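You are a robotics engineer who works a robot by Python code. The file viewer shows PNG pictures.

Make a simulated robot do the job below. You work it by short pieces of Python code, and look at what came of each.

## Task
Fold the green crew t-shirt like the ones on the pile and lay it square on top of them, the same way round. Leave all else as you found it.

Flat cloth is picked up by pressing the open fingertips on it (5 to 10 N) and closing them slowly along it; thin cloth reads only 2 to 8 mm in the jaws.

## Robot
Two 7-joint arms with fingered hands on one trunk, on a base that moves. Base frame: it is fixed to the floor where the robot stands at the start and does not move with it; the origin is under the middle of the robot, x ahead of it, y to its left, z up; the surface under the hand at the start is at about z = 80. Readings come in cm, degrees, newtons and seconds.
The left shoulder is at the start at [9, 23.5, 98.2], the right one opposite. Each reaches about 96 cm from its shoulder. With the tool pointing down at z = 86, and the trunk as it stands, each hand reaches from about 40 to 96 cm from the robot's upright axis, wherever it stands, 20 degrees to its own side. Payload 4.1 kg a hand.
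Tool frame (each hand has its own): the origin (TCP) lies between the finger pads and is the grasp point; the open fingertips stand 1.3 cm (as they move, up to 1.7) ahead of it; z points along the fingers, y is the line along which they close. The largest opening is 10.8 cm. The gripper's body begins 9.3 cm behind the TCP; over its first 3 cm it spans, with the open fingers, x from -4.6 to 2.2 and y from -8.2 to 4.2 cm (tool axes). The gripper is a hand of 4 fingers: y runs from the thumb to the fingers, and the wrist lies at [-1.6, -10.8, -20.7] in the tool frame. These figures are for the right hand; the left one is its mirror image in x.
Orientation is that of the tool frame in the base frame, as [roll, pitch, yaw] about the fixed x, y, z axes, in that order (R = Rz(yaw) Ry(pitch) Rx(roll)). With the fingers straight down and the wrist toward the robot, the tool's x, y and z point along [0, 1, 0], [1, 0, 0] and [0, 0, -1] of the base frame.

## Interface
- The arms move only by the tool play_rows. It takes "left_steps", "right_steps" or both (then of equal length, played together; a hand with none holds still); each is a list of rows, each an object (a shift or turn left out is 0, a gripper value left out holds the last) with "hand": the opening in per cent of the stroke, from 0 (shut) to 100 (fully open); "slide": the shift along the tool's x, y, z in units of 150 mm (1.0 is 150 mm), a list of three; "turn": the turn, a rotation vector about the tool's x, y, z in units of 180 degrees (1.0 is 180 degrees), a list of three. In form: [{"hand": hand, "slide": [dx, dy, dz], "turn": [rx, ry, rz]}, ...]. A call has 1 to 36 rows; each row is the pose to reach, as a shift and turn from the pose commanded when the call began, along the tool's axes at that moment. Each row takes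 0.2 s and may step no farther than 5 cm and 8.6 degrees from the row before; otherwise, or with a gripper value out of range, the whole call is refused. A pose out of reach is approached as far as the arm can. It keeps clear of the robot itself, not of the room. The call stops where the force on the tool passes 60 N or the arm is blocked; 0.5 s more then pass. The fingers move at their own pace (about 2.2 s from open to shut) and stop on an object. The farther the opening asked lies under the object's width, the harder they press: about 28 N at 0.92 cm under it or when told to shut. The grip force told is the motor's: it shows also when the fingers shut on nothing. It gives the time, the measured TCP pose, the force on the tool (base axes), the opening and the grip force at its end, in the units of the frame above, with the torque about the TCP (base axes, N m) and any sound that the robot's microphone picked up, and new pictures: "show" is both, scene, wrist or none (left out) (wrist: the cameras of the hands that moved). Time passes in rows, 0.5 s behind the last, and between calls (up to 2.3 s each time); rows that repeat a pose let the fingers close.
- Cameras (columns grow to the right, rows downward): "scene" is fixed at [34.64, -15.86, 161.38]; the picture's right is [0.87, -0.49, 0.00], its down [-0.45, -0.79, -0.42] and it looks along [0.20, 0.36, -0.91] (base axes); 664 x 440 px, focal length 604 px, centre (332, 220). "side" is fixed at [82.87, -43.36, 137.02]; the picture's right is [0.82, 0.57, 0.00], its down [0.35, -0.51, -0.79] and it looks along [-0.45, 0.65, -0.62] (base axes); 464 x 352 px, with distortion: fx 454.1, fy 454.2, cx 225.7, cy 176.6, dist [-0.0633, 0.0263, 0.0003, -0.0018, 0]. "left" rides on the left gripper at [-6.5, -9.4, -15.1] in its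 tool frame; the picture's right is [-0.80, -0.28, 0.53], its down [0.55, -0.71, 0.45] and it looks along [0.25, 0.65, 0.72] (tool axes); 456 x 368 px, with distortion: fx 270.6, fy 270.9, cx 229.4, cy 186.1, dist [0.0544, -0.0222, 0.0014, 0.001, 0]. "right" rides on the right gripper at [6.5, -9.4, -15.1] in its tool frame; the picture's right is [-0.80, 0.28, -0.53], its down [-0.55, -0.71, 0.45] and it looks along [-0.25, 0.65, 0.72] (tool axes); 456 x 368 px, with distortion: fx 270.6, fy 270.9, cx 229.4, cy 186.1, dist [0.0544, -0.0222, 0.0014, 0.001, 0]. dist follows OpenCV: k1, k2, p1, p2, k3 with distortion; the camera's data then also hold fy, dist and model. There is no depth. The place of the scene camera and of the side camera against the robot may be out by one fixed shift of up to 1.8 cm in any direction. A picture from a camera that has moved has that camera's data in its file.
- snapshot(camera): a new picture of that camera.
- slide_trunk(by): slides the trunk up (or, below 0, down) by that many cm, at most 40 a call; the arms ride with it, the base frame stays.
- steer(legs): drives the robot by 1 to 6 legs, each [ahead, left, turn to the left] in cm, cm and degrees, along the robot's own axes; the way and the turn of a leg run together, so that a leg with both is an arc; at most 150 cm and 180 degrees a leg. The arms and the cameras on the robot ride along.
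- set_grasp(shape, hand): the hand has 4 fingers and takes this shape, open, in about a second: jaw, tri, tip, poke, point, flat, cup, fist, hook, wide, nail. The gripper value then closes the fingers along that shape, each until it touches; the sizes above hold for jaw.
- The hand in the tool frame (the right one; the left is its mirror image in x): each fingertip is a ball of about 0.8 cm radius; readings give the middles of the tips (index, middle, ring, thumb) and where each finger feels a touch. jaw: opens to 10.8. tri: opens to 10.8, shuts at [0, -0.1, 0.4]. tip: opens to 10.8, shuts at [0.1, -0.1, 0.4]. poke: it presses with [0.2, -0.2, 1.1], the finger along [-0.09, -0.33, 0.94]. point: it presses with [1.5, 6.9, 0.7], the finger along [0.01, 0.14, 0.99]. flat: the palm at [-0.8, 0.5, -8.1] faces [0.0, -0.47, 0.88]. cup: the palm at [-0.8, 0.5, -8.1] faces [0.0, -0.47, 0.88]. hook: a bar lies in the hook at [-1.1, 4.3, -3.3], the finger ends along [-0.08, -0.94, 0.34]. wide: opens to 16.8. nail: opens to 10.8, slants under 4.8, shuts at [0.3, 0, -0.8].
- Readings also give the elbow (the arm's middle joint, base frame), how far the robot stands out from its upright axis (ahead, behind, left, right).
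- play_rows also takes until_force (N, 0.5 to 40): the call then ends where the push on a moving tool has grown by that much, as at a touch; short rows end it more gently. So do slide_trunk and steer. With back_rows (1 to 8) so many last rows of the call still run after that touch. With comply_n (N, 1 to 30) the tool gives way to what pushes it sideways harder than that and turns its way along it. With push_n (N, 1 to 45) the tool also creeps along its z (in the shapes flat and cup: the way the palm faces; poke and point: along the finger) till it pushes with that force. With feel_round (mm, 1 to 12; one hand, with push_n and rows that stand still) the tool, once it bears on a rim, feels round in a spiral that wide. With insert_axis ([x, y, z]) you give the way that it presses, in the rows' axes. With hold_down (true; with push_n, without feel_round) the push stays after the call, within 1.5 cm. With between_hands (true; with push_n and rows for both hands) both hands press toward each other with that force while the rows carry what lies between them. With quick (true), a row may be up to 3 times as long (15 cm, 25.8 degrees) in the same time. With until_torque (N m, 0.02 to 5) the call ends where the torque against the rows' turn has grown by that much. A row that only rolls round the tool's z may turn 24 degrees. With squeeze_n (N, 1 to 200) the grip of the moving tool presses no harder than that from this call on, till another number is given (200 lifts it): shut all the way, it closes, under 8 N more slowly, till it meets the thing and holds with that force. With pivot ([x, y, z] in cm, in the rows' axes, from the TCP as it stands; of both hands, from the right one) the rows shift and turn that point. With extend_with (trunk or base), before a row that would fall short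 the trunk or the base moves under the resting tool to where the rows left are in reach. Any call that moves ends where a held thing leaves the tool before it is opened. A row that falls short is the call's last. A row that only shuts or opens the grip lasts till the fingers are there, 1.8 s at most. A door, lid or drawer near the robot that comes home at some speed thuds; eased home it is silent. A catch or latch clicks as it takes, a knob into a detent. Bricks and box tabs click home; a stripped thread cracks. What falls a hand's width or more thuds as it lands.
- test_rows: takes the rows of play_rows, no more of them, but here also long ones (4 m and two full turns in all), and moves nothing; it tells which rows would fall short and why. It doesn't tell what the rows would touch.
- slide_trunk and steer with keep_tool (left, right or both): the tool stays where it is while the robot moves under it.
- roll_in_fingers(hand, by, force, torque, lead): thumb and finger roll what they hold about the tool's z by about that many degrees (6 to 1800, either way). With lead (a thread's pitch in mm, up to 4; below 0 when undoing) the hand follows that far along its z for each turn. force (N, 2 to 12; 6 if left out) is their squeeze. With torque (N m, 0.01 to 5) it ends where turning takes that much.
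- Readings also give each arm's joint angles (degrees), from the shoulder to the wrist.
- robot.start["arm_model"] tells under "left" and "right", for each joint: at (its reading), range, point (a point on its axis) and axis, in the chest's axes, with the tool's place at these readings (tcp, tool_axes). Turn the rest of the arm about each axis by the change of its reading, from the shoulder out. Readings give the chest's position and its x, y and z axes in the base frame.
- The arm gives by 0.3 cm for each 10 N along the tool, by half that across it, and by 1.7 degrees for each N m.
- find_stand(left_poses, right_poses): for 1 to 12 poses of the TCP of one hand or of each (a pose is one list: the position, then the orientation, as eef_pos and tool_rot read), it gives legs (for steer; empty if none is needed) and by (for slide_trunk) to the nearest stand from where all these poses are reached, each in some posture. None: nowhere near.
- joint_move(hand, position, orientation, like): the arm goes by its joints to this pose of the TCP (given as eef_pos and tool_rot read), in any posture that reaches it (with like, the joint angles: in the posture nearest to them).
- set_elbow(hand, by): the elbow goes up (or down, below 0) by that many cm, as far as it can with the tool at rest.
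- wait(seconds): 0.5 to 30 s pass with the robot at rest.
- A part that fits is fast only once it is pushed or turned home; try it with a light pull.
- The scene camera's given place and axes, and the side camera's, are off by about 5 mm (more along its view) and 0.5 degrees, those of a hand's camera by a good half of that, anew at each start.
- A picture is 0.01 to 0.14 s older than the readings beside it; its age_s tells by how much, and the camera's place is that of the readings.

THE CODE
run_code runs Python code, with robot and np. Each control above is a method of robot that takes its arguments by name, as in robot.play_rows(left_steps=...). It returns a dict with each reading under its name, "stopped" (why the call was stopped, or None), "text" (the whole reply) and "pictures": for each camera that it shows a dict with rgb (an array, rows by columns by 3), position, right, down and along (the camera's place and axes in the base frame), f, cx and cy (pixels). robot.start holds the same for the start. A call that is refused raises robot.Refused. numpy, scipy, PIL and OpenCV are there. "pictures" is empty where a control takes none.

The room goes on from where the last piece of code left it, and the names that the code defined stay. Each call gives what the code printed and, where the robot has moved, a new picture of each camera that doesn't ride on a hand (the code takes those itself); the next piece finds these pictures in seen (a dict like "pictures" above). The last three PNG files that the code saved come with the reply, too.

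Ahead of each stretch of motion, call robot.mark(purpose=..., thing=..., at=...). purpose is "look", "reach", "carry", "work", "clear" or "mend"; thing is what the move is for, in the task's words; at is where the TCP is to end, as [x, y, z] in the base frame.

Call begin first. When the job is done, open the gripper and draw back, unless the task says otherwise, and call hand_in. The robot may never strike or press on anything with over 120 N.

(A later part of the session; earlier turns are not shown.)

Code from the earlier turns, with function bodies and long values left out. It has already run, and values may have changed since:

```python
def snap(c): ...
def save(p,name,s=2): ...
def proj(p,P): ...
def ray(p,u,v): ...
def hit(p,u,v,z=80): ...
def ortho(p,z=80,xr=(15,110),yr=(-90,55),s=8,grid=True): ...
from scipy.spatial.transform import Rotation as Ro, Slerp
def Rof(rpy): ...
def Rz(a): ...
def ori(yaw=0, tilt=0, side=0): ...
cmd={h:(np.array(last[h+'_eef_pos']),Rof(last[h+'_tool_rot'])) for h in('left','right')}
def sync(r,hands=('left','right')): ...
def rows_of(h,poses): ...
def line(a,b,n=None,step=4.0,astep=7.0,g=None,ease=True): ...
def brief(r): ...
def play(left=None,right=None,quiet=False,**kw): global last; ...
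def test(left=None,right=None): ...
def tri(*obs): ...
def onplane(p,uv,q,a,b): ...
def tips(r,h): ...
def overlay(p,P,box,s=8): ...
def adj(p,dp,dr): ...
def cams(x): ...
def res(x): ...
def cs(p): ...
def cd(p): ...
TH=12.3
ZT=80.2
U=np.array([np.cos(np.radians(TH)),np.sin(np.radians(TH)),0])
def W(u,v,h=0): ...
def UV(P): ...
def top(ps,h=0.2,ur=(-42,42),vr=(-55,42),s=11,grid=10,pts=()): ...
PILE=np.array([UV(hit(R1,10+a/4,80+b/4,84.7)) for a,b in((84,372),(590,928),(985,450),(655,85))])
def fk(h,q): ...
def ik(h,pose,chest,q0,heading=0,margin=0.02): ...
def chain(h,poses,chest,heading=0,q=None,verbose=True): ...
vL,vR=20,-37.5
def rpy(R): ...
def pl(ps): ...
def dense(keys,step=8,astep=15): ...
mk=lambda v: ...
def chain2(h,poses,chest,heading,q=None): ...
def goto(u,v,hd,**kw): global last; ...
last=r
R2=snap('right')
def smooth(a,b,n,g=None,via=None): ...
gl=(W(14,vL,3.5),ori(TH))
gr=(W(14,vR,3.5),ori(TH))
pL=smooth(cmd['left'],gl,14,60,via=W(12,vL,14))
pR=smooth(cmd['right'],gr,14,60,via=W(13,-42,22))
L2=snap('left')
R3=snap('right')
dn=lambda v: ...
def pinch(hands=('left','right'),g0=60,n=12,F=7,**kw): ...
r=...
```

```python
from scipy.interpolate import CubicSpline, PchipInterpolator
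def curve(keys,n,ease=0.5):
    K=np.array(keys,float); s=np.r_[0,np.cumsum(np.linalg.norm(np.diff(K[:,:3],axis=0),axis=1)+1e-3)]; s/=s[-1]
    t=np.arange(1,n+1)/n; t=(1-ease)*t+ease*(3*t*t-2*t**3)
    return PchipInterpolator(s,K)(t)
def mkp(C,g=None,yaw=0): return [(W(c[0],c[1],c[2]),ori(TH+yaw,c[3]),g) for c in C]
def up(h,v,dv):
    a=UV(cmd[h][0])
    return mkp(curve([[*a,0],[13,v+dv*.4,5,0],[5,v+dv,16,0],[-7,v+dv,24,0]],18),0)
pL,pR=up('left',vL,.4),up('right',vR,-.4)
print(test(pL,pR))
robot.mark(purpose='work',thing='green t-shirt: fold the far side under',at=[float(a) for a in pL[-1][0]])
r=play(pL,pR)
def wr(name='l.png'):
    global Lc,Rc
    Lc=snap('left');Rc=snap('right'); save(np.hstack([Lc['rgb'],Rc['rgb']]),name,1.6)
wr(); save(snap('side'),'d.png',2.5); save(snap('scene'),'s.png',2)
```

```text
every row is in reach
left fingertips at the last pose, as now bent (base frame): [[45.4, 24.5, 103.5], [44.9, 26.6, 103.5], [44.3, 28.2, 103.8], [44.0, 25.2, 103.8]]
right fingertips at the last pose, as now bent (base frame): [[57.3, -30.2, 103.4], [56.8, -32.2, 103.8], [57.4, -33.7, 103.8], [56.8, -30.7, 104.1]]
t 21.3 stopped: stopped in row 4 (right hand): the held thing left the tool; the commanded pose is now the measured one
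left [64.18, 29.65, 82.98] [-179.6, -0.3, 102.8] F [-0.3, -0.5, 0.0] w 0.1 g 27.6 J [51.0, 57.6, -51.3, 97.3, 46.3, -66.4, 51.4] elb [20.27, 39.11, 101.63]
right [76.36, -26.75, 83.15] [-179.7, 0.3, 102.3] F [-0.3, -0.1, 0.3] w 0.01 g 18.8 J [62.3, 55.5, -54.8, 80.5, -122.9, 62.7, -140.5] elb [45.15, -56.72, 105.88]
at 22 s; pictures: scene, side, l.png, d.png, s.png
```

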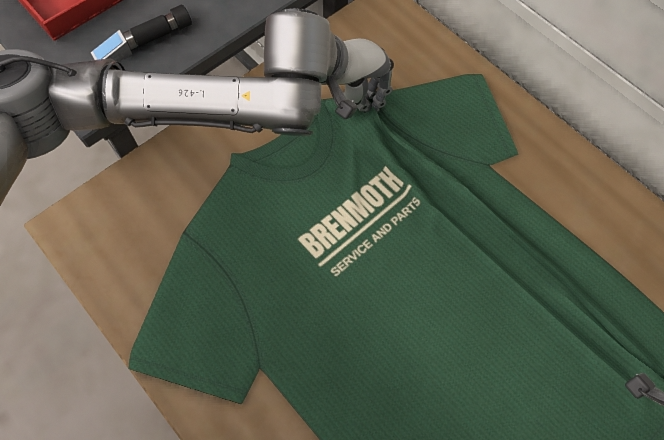

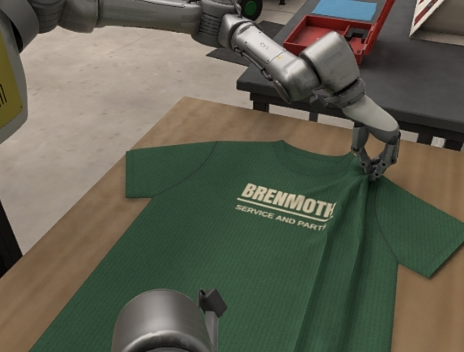

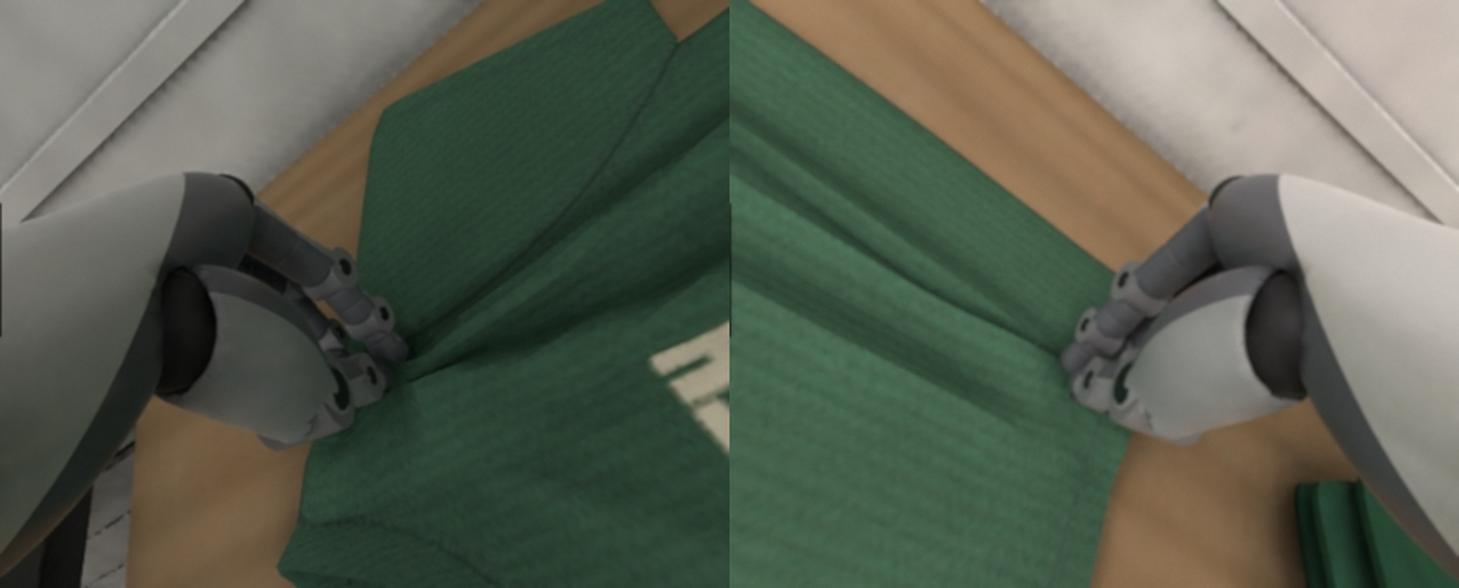

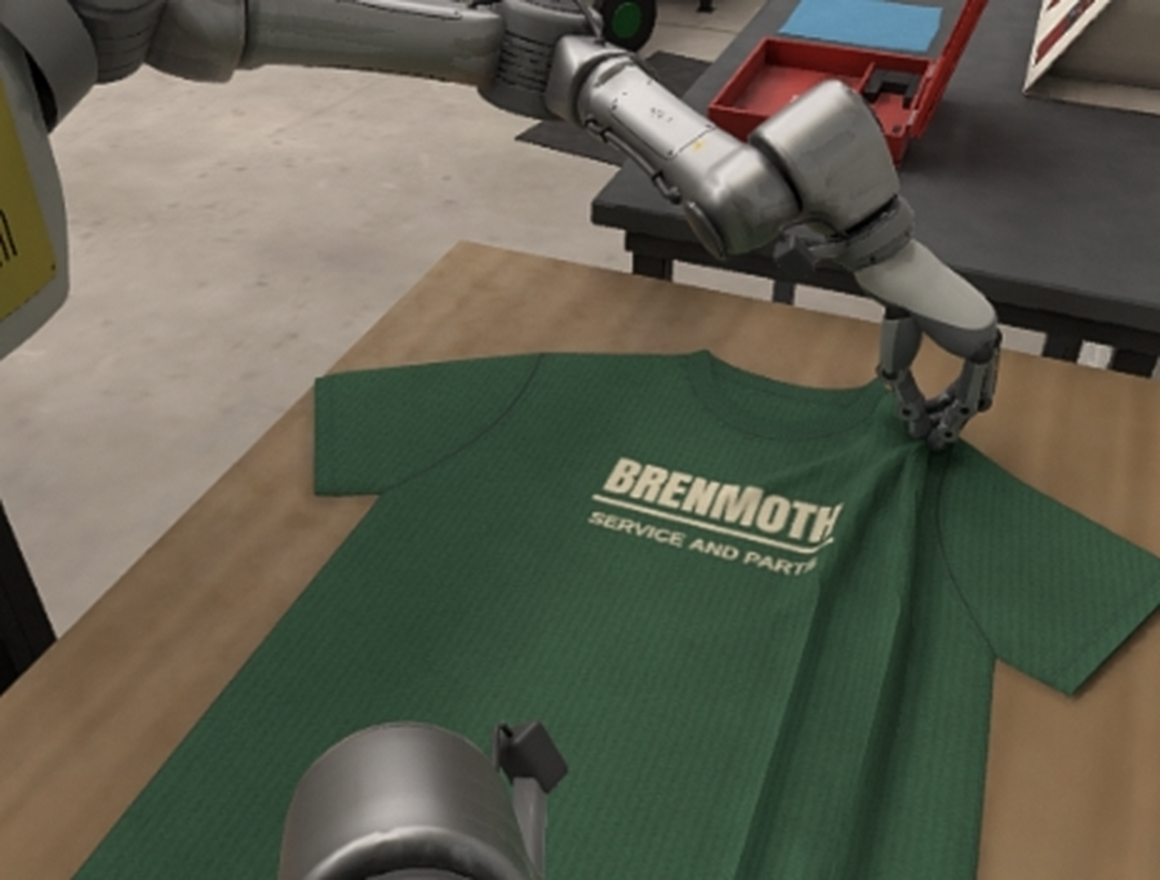

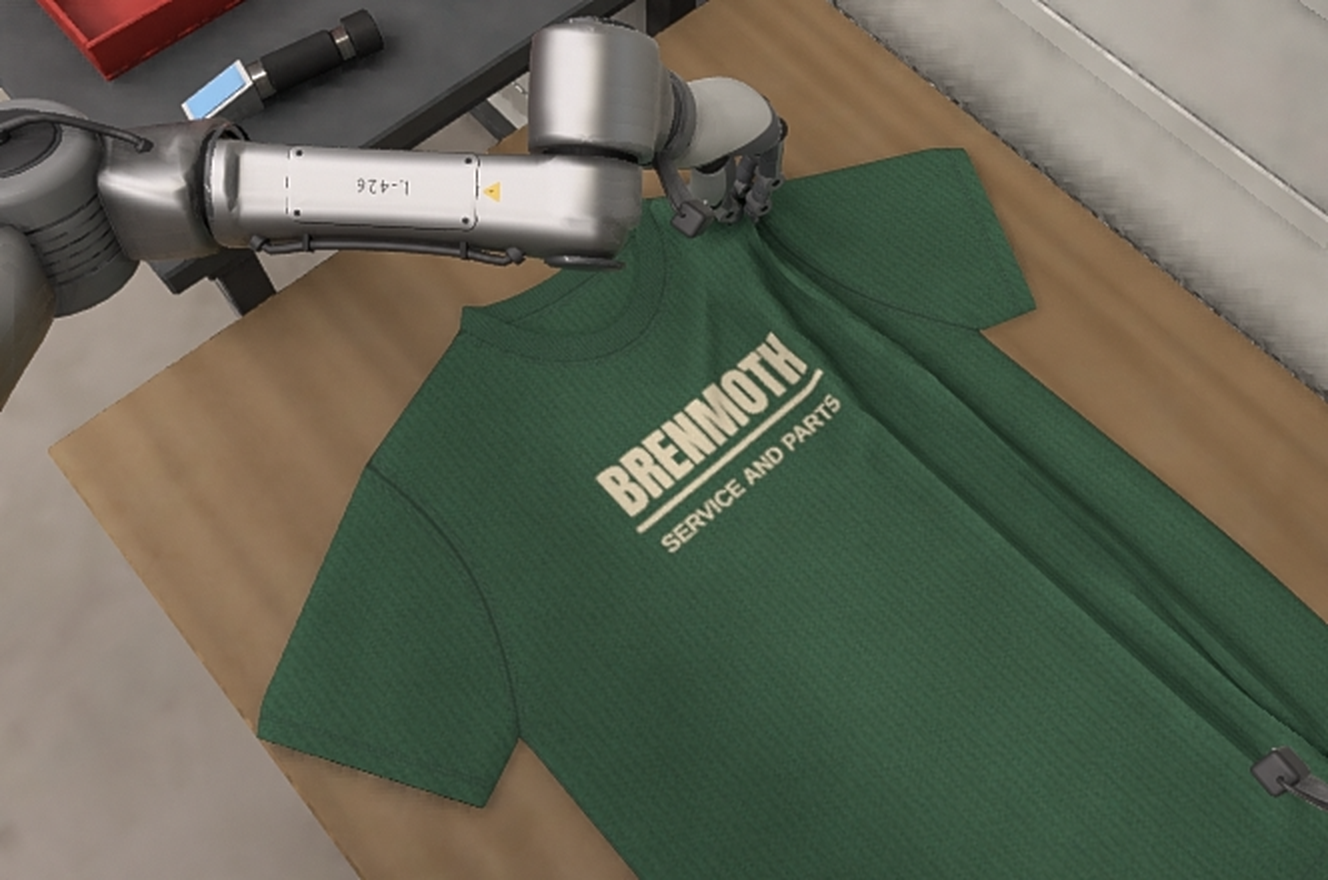

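```python
def up(h,v,dv):
    a=UV(cmd[h][0])
    return mkp(curve([[*a,0],[12.7,v+dv*.5,5.5,0],[10.5,v+dv,9,0]],5,0.2),0)
pL,pR=up('left',vL,.2),up('right',vR,-.2)
r=play(pL,pR); print(r['left_fingertips'],r['right_fingertips'])
wr(); save(snap('side'),'d.png',2.5)
```

```text
t 25.8 stopped: None
left [60.81, 29.39, 89.35] [179.8, 0.0, 102.4] F [-1.0, -0.7, -0.7] w 0.01 g 28.6 J [51.9, 63.7, -47.3, 106.8, 51.0, -71.7, 53.0] elb [18.42, 41.18, 104.36]
right [73.3, -27.03, 89.21] [179.8, 0.0, 102.4] F [-0.1, 0.5, -0.9] w 0.01 g 28.0 J [65.0, 60.8, -53.2, 89.2, -119.7, 68.5, -137.2] elb [44.15, -59.06, 109.05]
[[-0.55, 1.49, 0.56], [1.13, 0.78, 0.37], [2.67, 0.31, 0.03], [-0.37, 0.35, -0.15]] [[0.97, 1.11, 0.58], [-1.02, -0.31, 0.08], [-2.73, 0.44, 0.21], [0.41, 0.51, -0.05]]
at 26 s; pictures: scene, side, l.png, d.png
```

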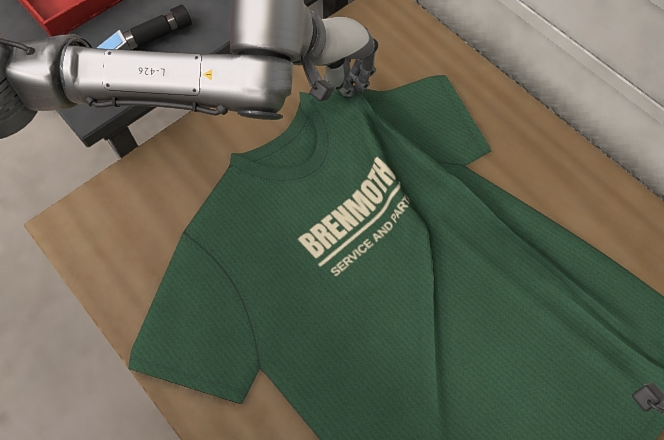

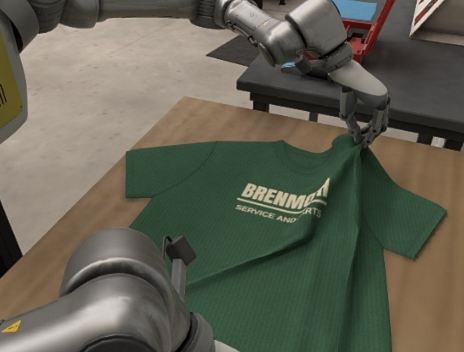

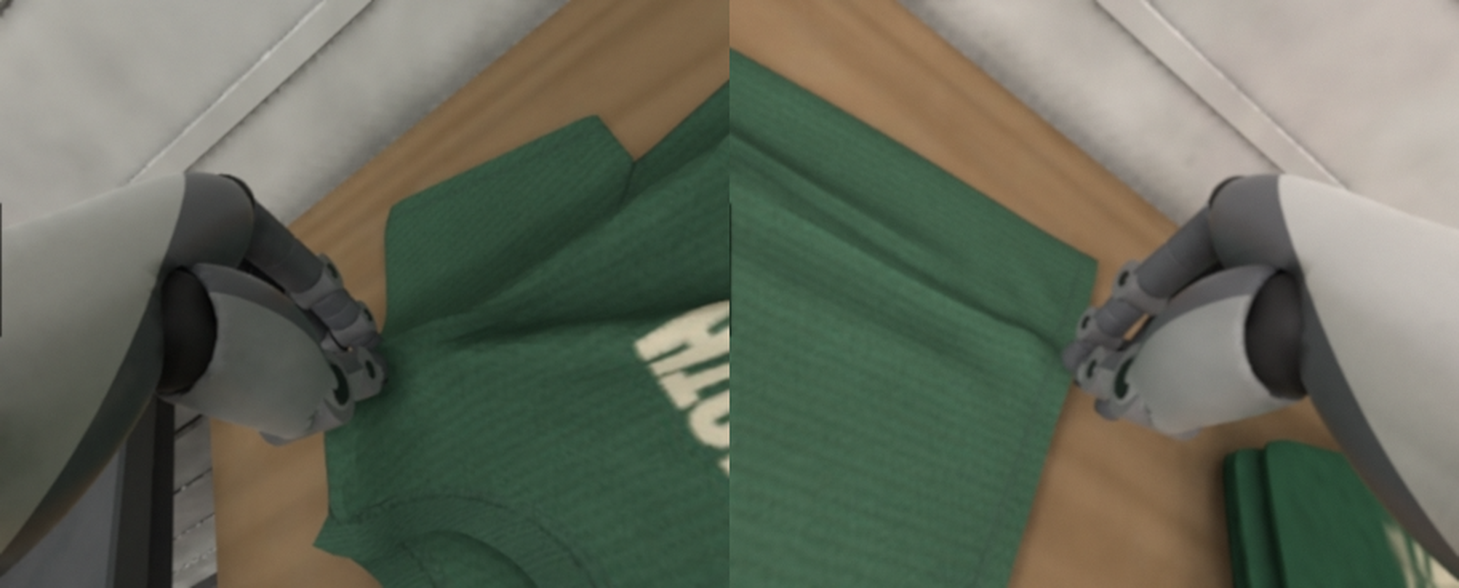

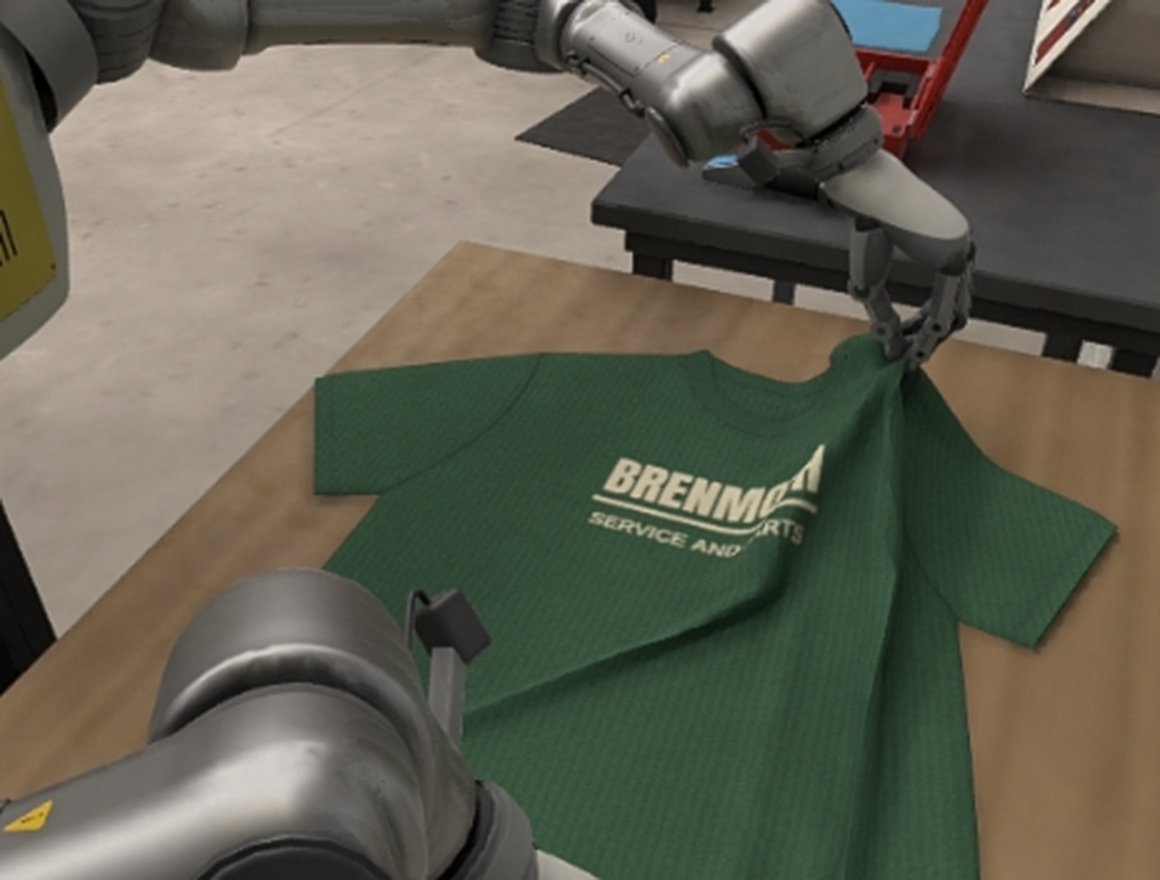

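```python
save(top([Rc],ur=(-10,35),vr=(-55,-5),s=18,grid=5),'a.png',1)
save(top([cs(snap('scene'))],s=10),'b.png',1)
print(last['text'])
```

```text
clock: 25.8
left_eef_pos: [60.81, 29.39, 89.35]
left_tool_rot: [179.8, 0.0, 102.4]
left_contact_force: [-1.0, -0.7, -0.7]
left_ft_torque: [0.02, -0.03, -0.01]
left_width: 0.01
left_finger_force: 28.6
left_shape: jaw
left_fingertips: [[-0.55, 1.49, 0.56], [1.13, 0.78, 0.37], [2.67, 0.31, 0.03], [-0.37, 0.35, -0.15]]
left_joint angles: [51.9, 63.7, -47.3, 106.8, 51.0, -71.7, 53.0]
left_elbow: [18.42, 41.18, 104.36]
right_eef_pos: [73.3, -27.03, 89.21]
right_tool_rot: [179.8, 0.0, 102.4]
right_contact_force: [-0.1, 0.5, -0.9]
right_ft_torque: [-0.02, -0.03, -0.03]
right_width: 0.01
right_finger_force: 28.0
right_shape: jaw
right_fingertips: [[0.97, 1.11, 0.58], [-1.02, -0.31, 0.08], [-2.73, 0.44, 0.21], [0.41, 0.51, -0.05]]
right_joint angles: [65.0, 60.8, -53.2, 89.2, -119.7, 68.5, -137.2]
right_elbow: [44.15, -59.06, 109.05]
left joints allow a turn about the tool's z of: [130.0, -140.0]
right joints allow a turn about the tool's z of: [140.0, -20.0]
trunk travel left (down, up): [-61.5, 32.5]
robot x, y, heading: [-2.0, -17.74, 12.1]
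stands out: [76.6, 28.9, 61.2, 57.9]
chest position: [-1.52, -17.4, 110.76]
chest axes: [[0.9777, 0.2099, -0.0044], [-0.2099, 0.9777, -0.0001], [0.0043, 0.0011, 1.0]]
at 28 s; pictures: a.png, b.png
```

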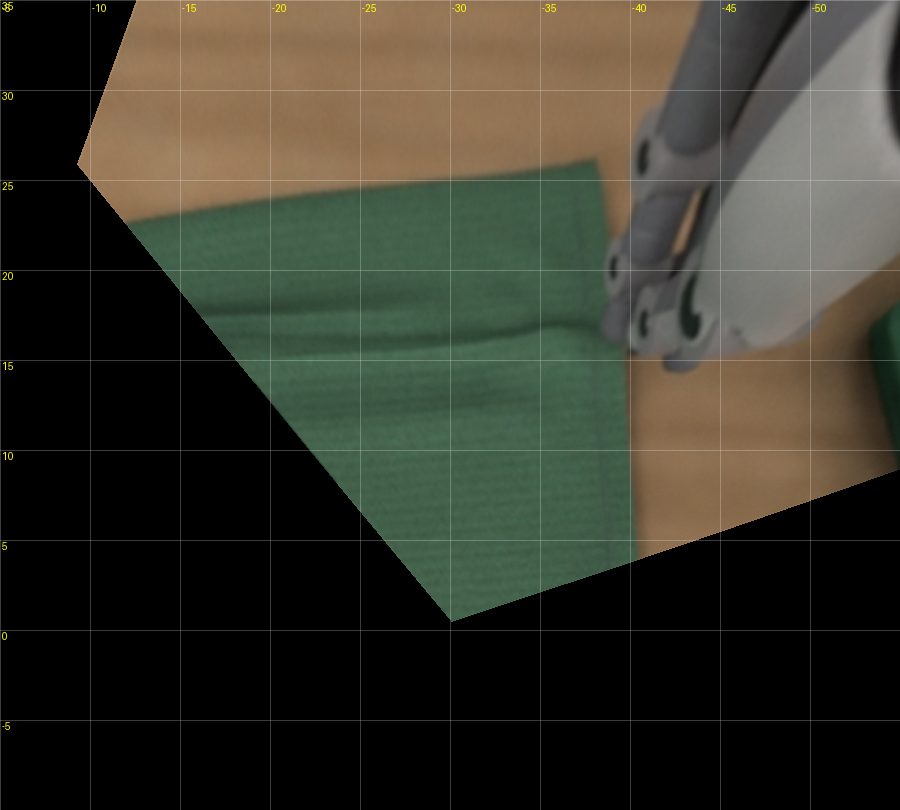

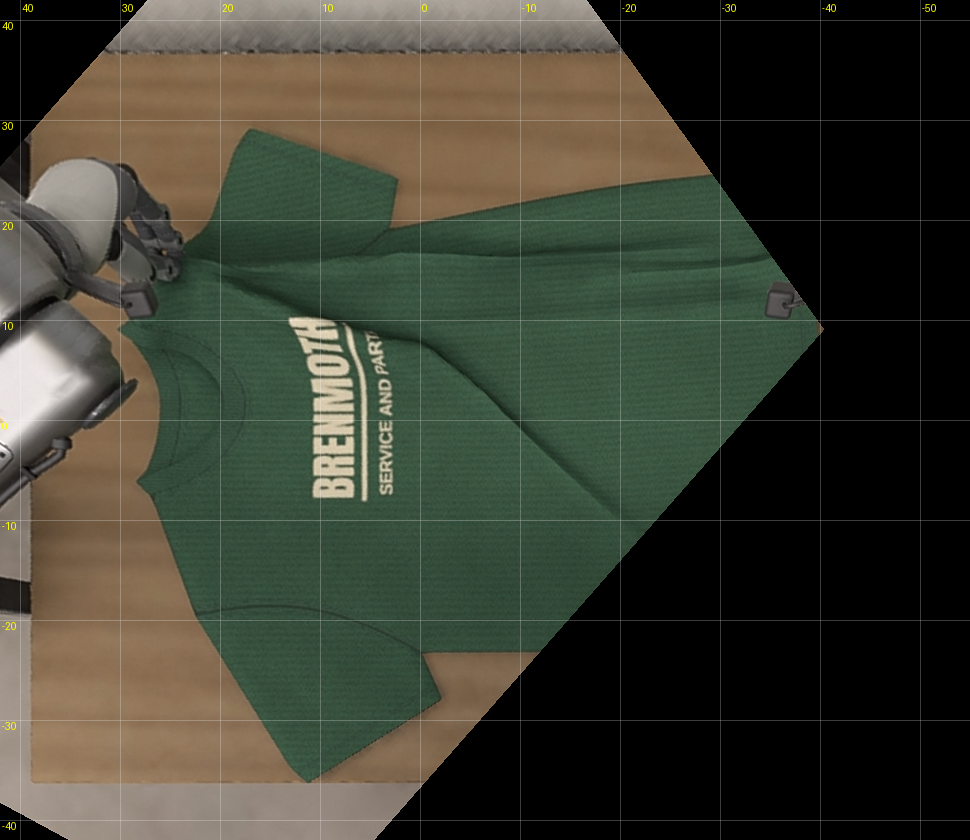

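```python
robot.mark(purpose='mend',thing='green t-shirt, far side at the hem',at=[float(a) for a in W(15.5,-34.8,1.2)])
g0=80
pR=smooth(cmd['right'],(W(15.5,-34.8,2.6),ori(TH+3)),9,g0,via=W(15,-35,8))
r=play(None,pR)
r=play(None,[(W(15.5,-34.8,h),ori(TH+3),g0) for h in (2.1,1.7,1.4,1.1,0.8)],until_force=2)
r=pinch(('right',),g0=g0,n=14,F=6,squeeze_n=10); print(r['right_fingertips'], r['text'][-900:])
wr()
```

```text
t 30.8 stopped: None
left [60.81, 29.4, 89.31] [179.9, 0.0, 102.1] F [0.4, -0.2, -0.4] w 0.01 g 27.9 J [51.8, 63.8, -47.3, 106.8, 51.0, -71.8, 53.0] elb [18.33, 41.3, 104.59]
right [77.51, -23.46, 82.72] [180.0, 0.0, 105.5] F [-0.5, -0.3, -0.8] w 8.39 g 0.0 J [64.2, 51.4, -56.0, 75.8, -122.1, 60.6, -143.9] elb [46.28, -54.01, 105.57]
t 32.5 stopped: stopped in row 5 (right hand): the force on the tool changed by as much as was asked; the commanded pose now lies on the row's line, as far along as the tool got
left [60.81, 29.41, 89.3] [179.9, 0.0, 102.1] F [0.4, -0.8, 0.4] w 0.01 g 27.7 J [51.8, 63.7, -47.3, 106.8, 51.0, -71.7, 52.9] elb [18.28, 41.49, 104.38]
right [77.62, -23.31, 81.34] [179.7, -0.1, 105.5] F [0.3, 0.1, 1.1] w 8.37 g 0.2 J [63.5, 50.8, -56.5, 75.1, -122.9, 59.3, -143.7] elb [45.93, -53.79, 104.69]
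t 37.4 stopped: None
left [60.77, 29.43, 89.33] [179.9, 0.0, 102.1] F [0.2, 0.2, -0.2] w 0.01 g 27.8 J [51.9, 63.7, -47.3, 106.7, 51.0, -71.7, 52.9] elb [18.28, 41.49, 104.38]
right [77.52, -23.36, 81.31] [179.6, -0.1, 105.4] F [0.5, 1.5, 6.4] w 1.49 g 10.5 J [63.3, 50.7, -56.6, 74.9, -123.0, 58.9, -143.7] elb [46.25, -53.71, 104.71]
[[0.8, 1.23, 0.3], [-0.92, 1.38, 0.31], [-2.7, 1.03, -0.01], [0.21, -0.68, 0.09]] 31, 0.03], [-0.41, 0.54, -0.12]]
left_joint angles: [51.9, 63.7, -47.3, 106.7, 51.0, -71.7, 52.9]
left_elbow: [18.28, 41.49, 104.38]
right_eef_pos: [77.52, -23.36, 81.31]
right_tool_rot: [179.6, -0.1, 105.4]
right_contact_force: [0.5, 1.5, 6.4]
right_mean force: [0.28, 0.18, 5.44]
right_ft_torque: [0.01, -0.06, 0.0]
right_width: 1.49
right_finger_force: 10.5
right_shape: jaw
right_fingertips: [[0.8, 1.23, 0.3], [-0.92, 1.38, 0.31], [-2.7, 1.03, -0.01], [0.21, -0.68, 0.09]]
right_joint angles: [63.3, 50.7, -56.6, 74.9, -123.0, 58.9, -143.7]
right_elbow: [46.25, -53.71, 104.71]
right joints allow a turn about the tool's z of: [110.0, -10.0]
trunk travel left (down, up): [-61.5, 32.5]
robot x, y, heading: [-2.0, -17.74, 12.1]
stands out: [82.5, 28.9, 61.2, 53.3]
chest position: [-1.57, -17.35, 110.76]
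chest axes: [[0.9777, 0.2099, -0.0041], [-0.2099, 0.9777, -0.0007], [0.0038, 0.0015, 1.0]]
at 38 s; pictures: scene, side, l.png
```

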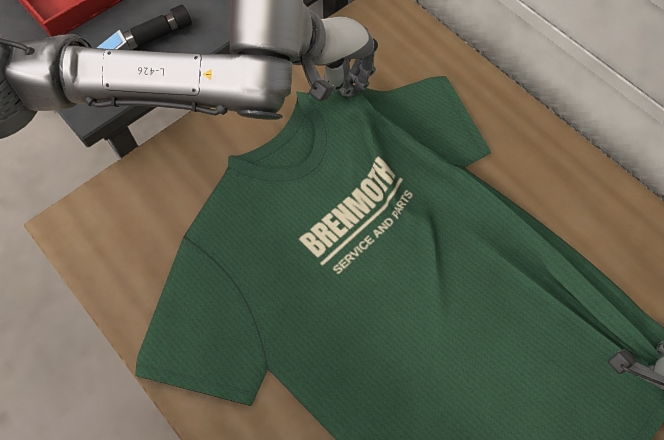

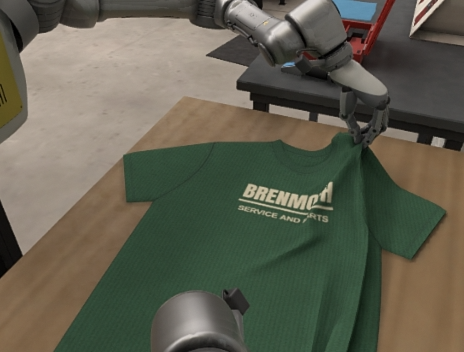

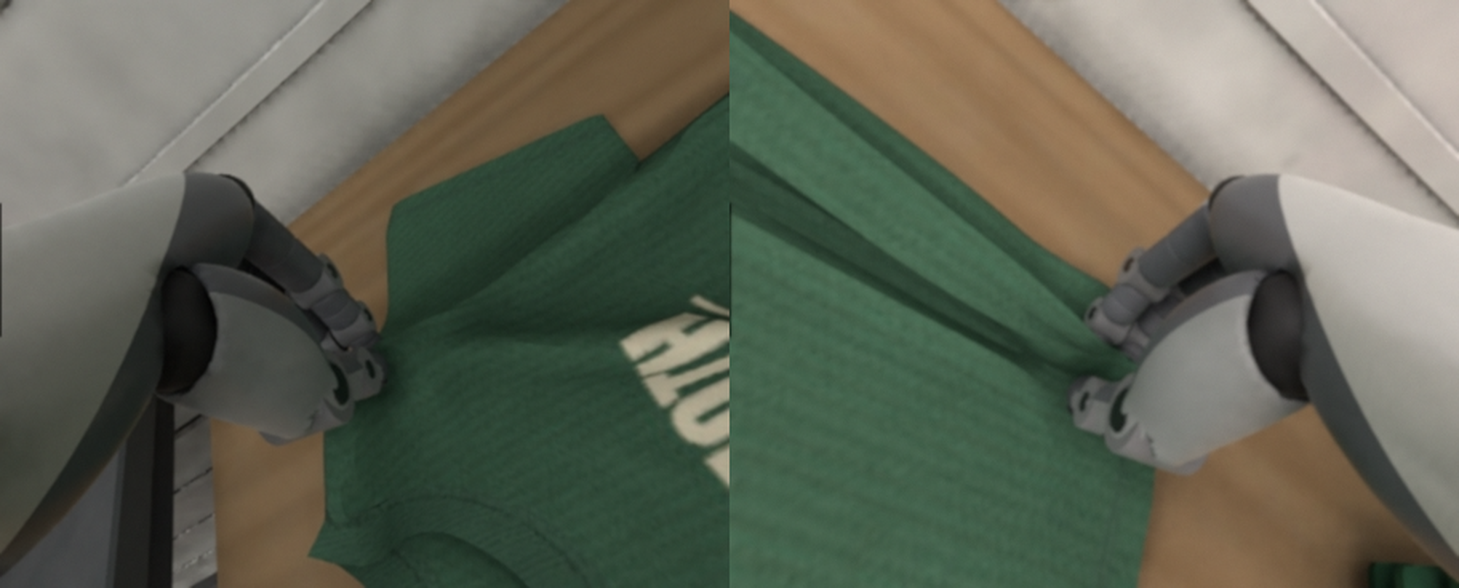

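```python
a=UV(cmd['right'][0])
C=np.array([[*a[:2],a[2]+.25,0],[*a[:2],a[2]+.5,0],[*a[:2],a[2]+.8,0],[15.3,-35,2.6,0],[14.8,-35.4,3.8,0],[13.8,-36,5.4,0],[12.4,-36.5,7.2,0],[11,-36.8,9,0]])
pR=[(W(*c[:3]),ori(TH+3*(1-i/7)),0) for i,c in enumerate(C)]
r=play(None,pR); print(r['right_fingertips'])
wr()
```

```text
t 39.9 stopped: None
left [60.93, 29.38, 89.32] [179.9, 0.0, 102.1] F [-0.3, -0.8, -0.9] w 0.01 g 28.1 J [51.9, 63.7, -47.3, 106.7, 51.0, -71.7, 52.9] elb [18.28, 41.49, 104.38]
right [73.55, -26.27, 88.82] [-179.6, 0.0, 102.2] F [-0.5, 0.6, -1.0] w 0.93 g 9.9 J [66.4, 59.5, -54.9, 87.7, -119.7, 68.3, -136.7] elb [44.82, -57.93, 109.33]
[[0.82, 0.97, 0.4], [-1.08, 1.21, 0.24], [-2.67, 0.67, 0.0], [0.09, -0.75, 0.06]]
at 40 s; pictures: scene, side, l.png
```

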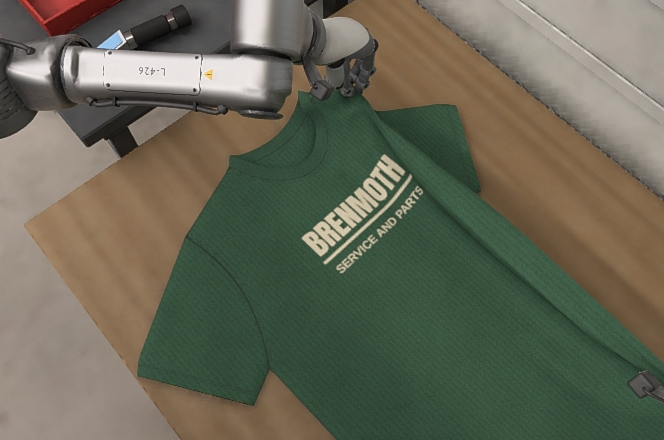

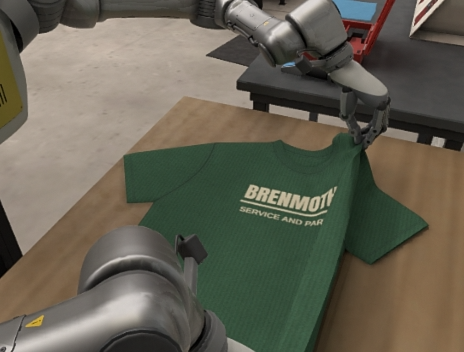

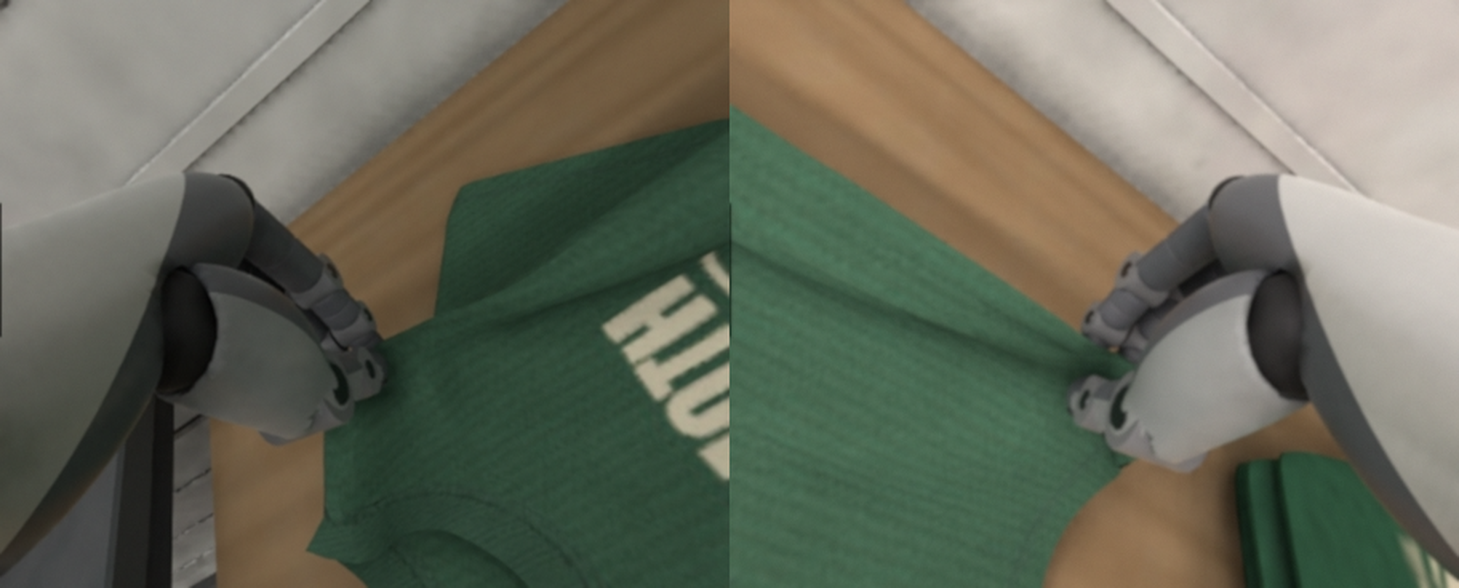

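```python
vL,vR=20.2,-36.8
def up(h,v):
    a=UV(cmd[h][0])
    return mkp(curve([[*a,0],[3.5,v,16.5,0],[-5,v,24,0]],12),0)
pL,pR=up('left',vL),up('right',vR)
robot.mark(purpose='work',thing='green t-shirt: fold the far side under',at=[float(a) for a in pL[-1][0]])
r=play(pL,pR); print(r['left_fingertips'],r['right_fingertips'])
wr(); save(snap('side'),'d.png',2.5); save(snap('scene'),'s.png',2)
```

```text
t 42.9 stopped: None
left [45.66, 26.06, 104.17] [179.7, 0.0, 102.3] F [0.0, -0.6, 0.2] w 0.01 g 28.2 J [52.9, 85.0, -31.8, 135.0, 71.7, -83.4, 63.4] elb [8.17, 45.2, 114.8]
right [58.23, -29.68, 103.79] [-179.8, 0.1, 102.1] F [1.6, 0.9, -0.9] w 0.93 g 9.8 J [74.0, 77.0, -46.6, 115.4, -104.9, 84.9, -124.9] elb [38.92, -65.18, 117.92]
[[-0.55, 1.49, 0.56], [1.13, 0.78, 0.37], [2.67, 0.31, 0.03], [-0.41, 0.54, -0.12]] [[0.82, 0.97, 0.4], [-1.08, 1.21, 0.24], [-2.67, 0.67, 0.0], [0.09, -0.75, 0.06]]
at 44 s; pictures: scene, side, l.png, d.png, s.png
```

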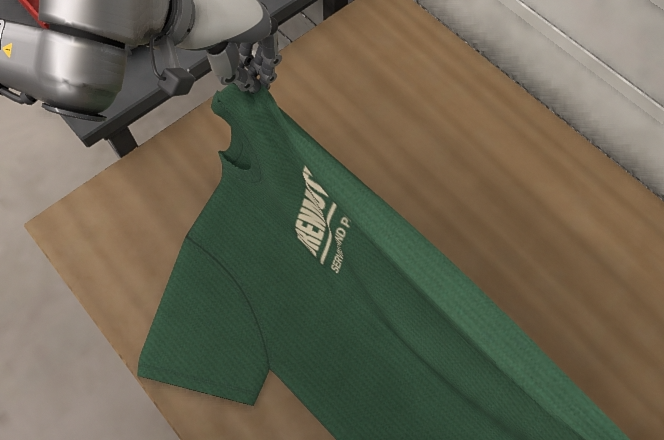

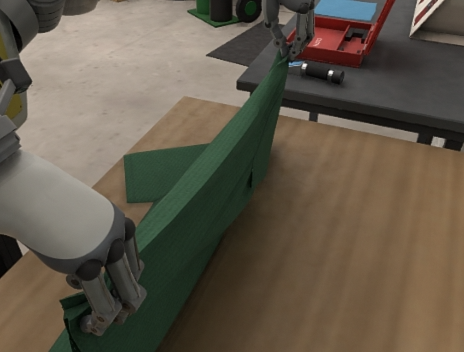

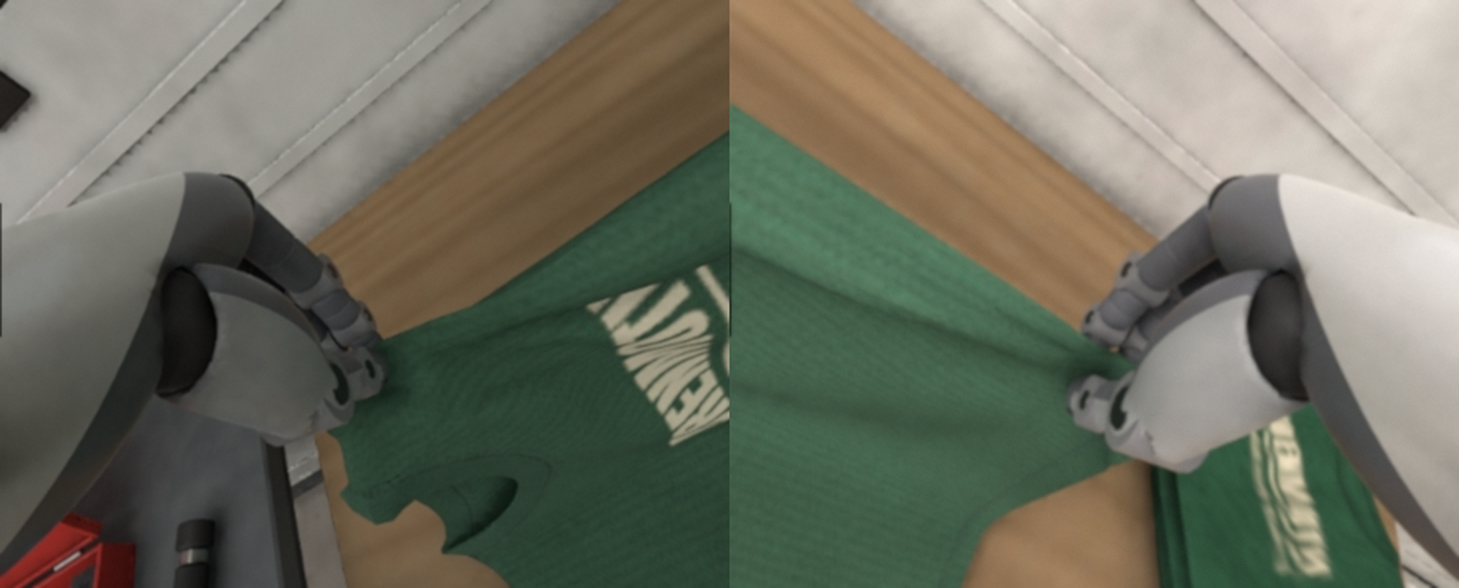

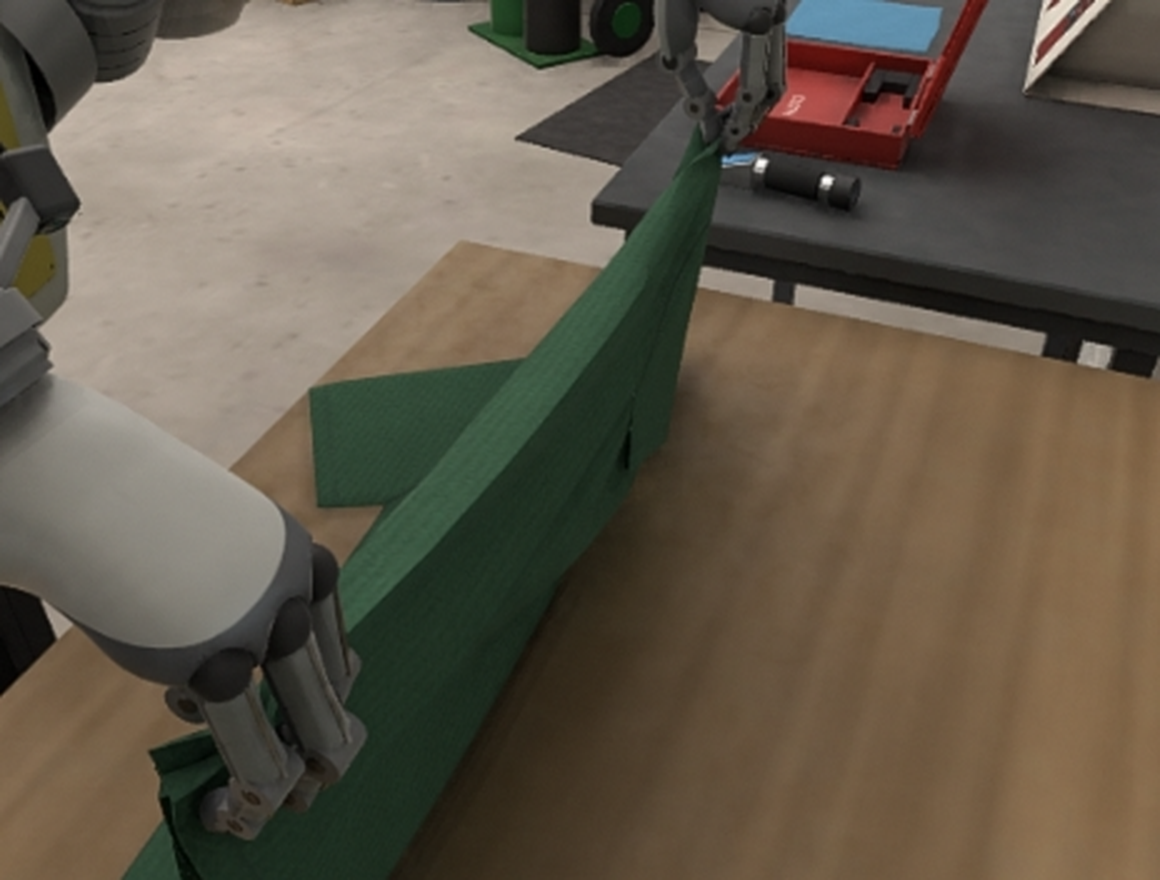

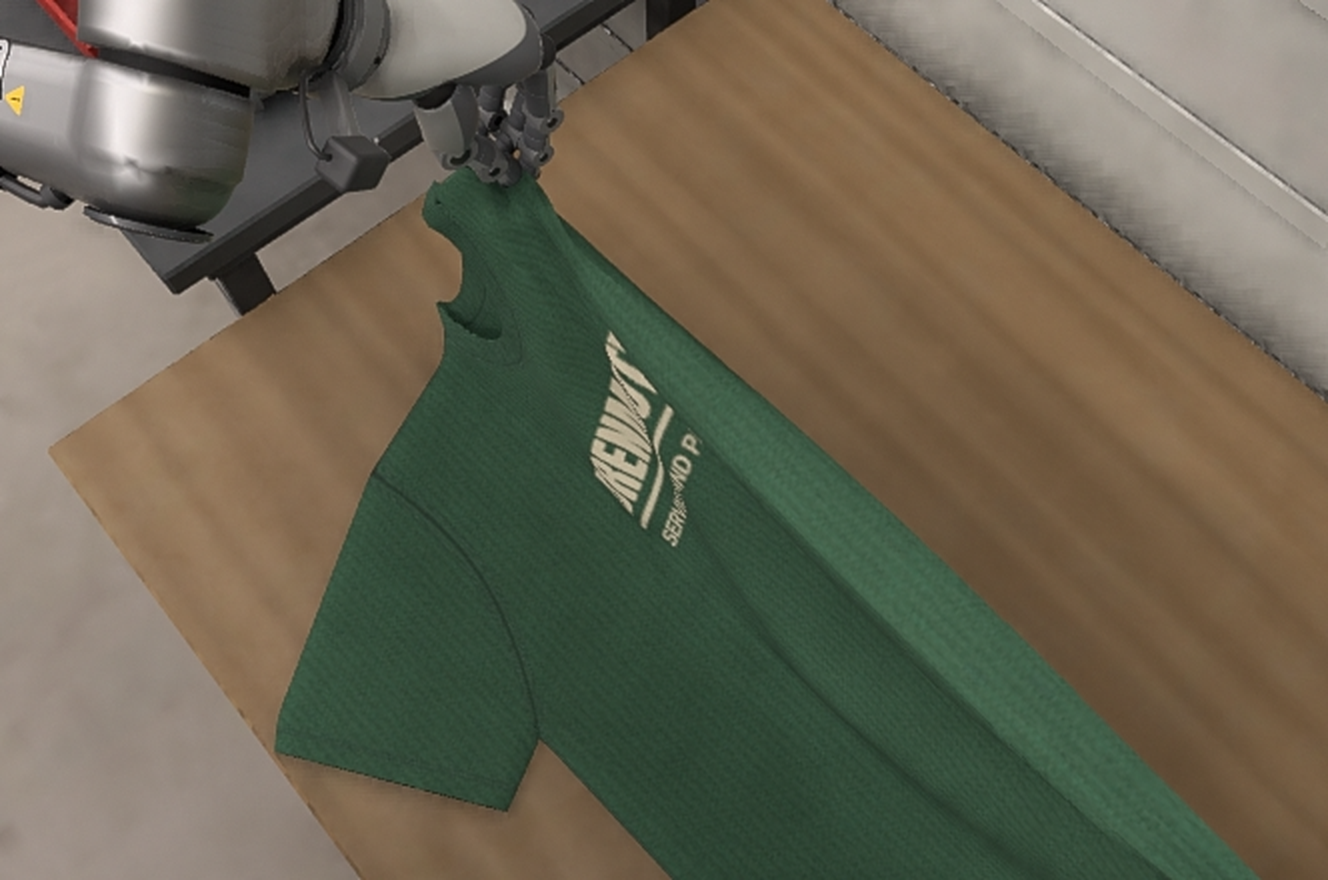

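```python
Dn=cd(snap('side')); Sn=cs(snap('scene'))
def atu(p,uv,u):
    d=ray(p,*uv); t=(u-UV(p['position'])[0])/(d@U); return UV(p['position']+t*d)
for uv in((266,178),(252,192),(252,170),(222,235)):
    print(uv,[atu(Dn,uv,u) for u in(-7,-5,-3)],UV(hit(Dn,*uv,ZT)))
im=Dn['rgb'][100:300,170:330].astype(float); save(np.clip(im*1.9,0,255).astype('u1'),'d.png',5)
```

```text
(266, 178) [array([-7.  , 20.75, -5.67]), array([-5.  , 13.82, -0.05]), array([-3.  ,  6.88,  5.56])] [-4.98 13.75  0.  ]
(252, 192) [array([-7.  , 11.28, -2.38]), array([-5.  ,  5.21,  2.94]), array([-3.  , -0.87,  8.25])] [-6.1   8.56  0.  ]
(252, 170) [array([-7.  , 10.72,  3.56]), array([-5.  ,  4.7 ,  8.33]), array([-3.  , -1.33, 13.11])] [-8.49 15.21  0.  ]
(222, 235) [array([-7.  , -4.29, -0.04]), array([-5.  , -8.95,  5.06]), array([ -3.  , -13.61,  10.17])] [-6.98 -4.33  0.  ]
at 44 s; pictures: d.png
```

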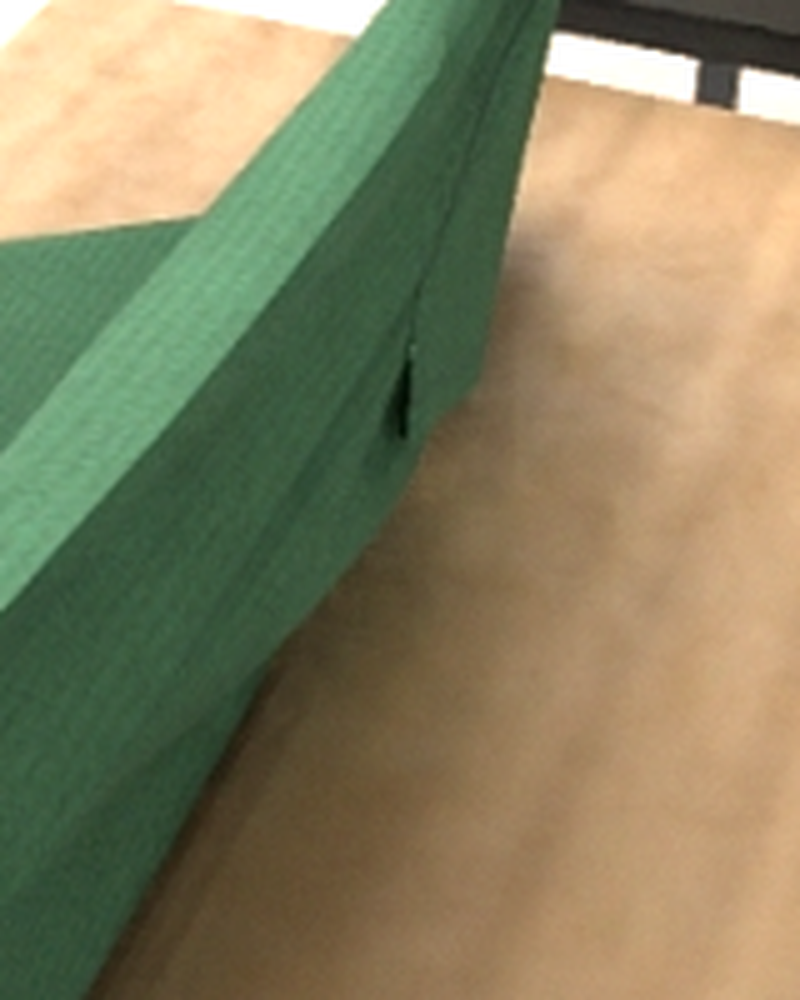

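```python
def down(h,v,ue):
    a=UV(cmd[h][0])
    return mkp(curve([[*a,0],[1,v,20.8,0],[8.5,v,11.5,-2],[14,v,5.2,-6],[ue,v,2.4,-10]],24),0)
pL,pR=down('left',vL,19),down('right',vR,18.3)
t=test(pL,pR); print(t)
if t.startswith('every'):
    robot.mark(purpose='work',thing='green t-shirt: fold the far side under',at=[float(a) for a in pL[-1][0]])
    r=play(pL,pR)
    wr(); save(snap('side'),'d.png',2.5); save(top([cs(snap('scene'))],s=10),'b.png',1)
```

```text
every row is in reach
left fingertips at the last pose, as now bent (base frame): [[70.6, 30.9, 81.9], [69.6, 32.4, 82.2], [68.9, 33.9, 82.7], [69.7, 30.9, 82.8]]
right fingertips at the last pose, as now bent (base frame): [[81.5, -23.7, 81.6], [82.1, -25.5, 81.7], [82.1, -27.3, 82.1], [80.1, -24.8, 82.2]]
t 49.6 stopped: None
left [69.17, 31.28, 82.83] [-170.5, -0.4, 102.2] F [-0.6, -0.5, -0.1] w 0.0 g 28.3 J [60.7, 48.3, -52.2, 74.7, 58.0, -70.2, 36.3] elb [27.75, 34.49, 102.78]
right [80.98, -24.79, 82.22] [-170.0, 0.2, 102.4] F [-0.4, 1.0, 0.6] w 0.88 g 9.2 J [69.2, 44.8, -57.3, 55.3, -112.8, 65.5, -156.3] elb [48.54, -49.04, 106.53]
at 50 s; pictures: scene, side, l.png, d.png, b.png
```

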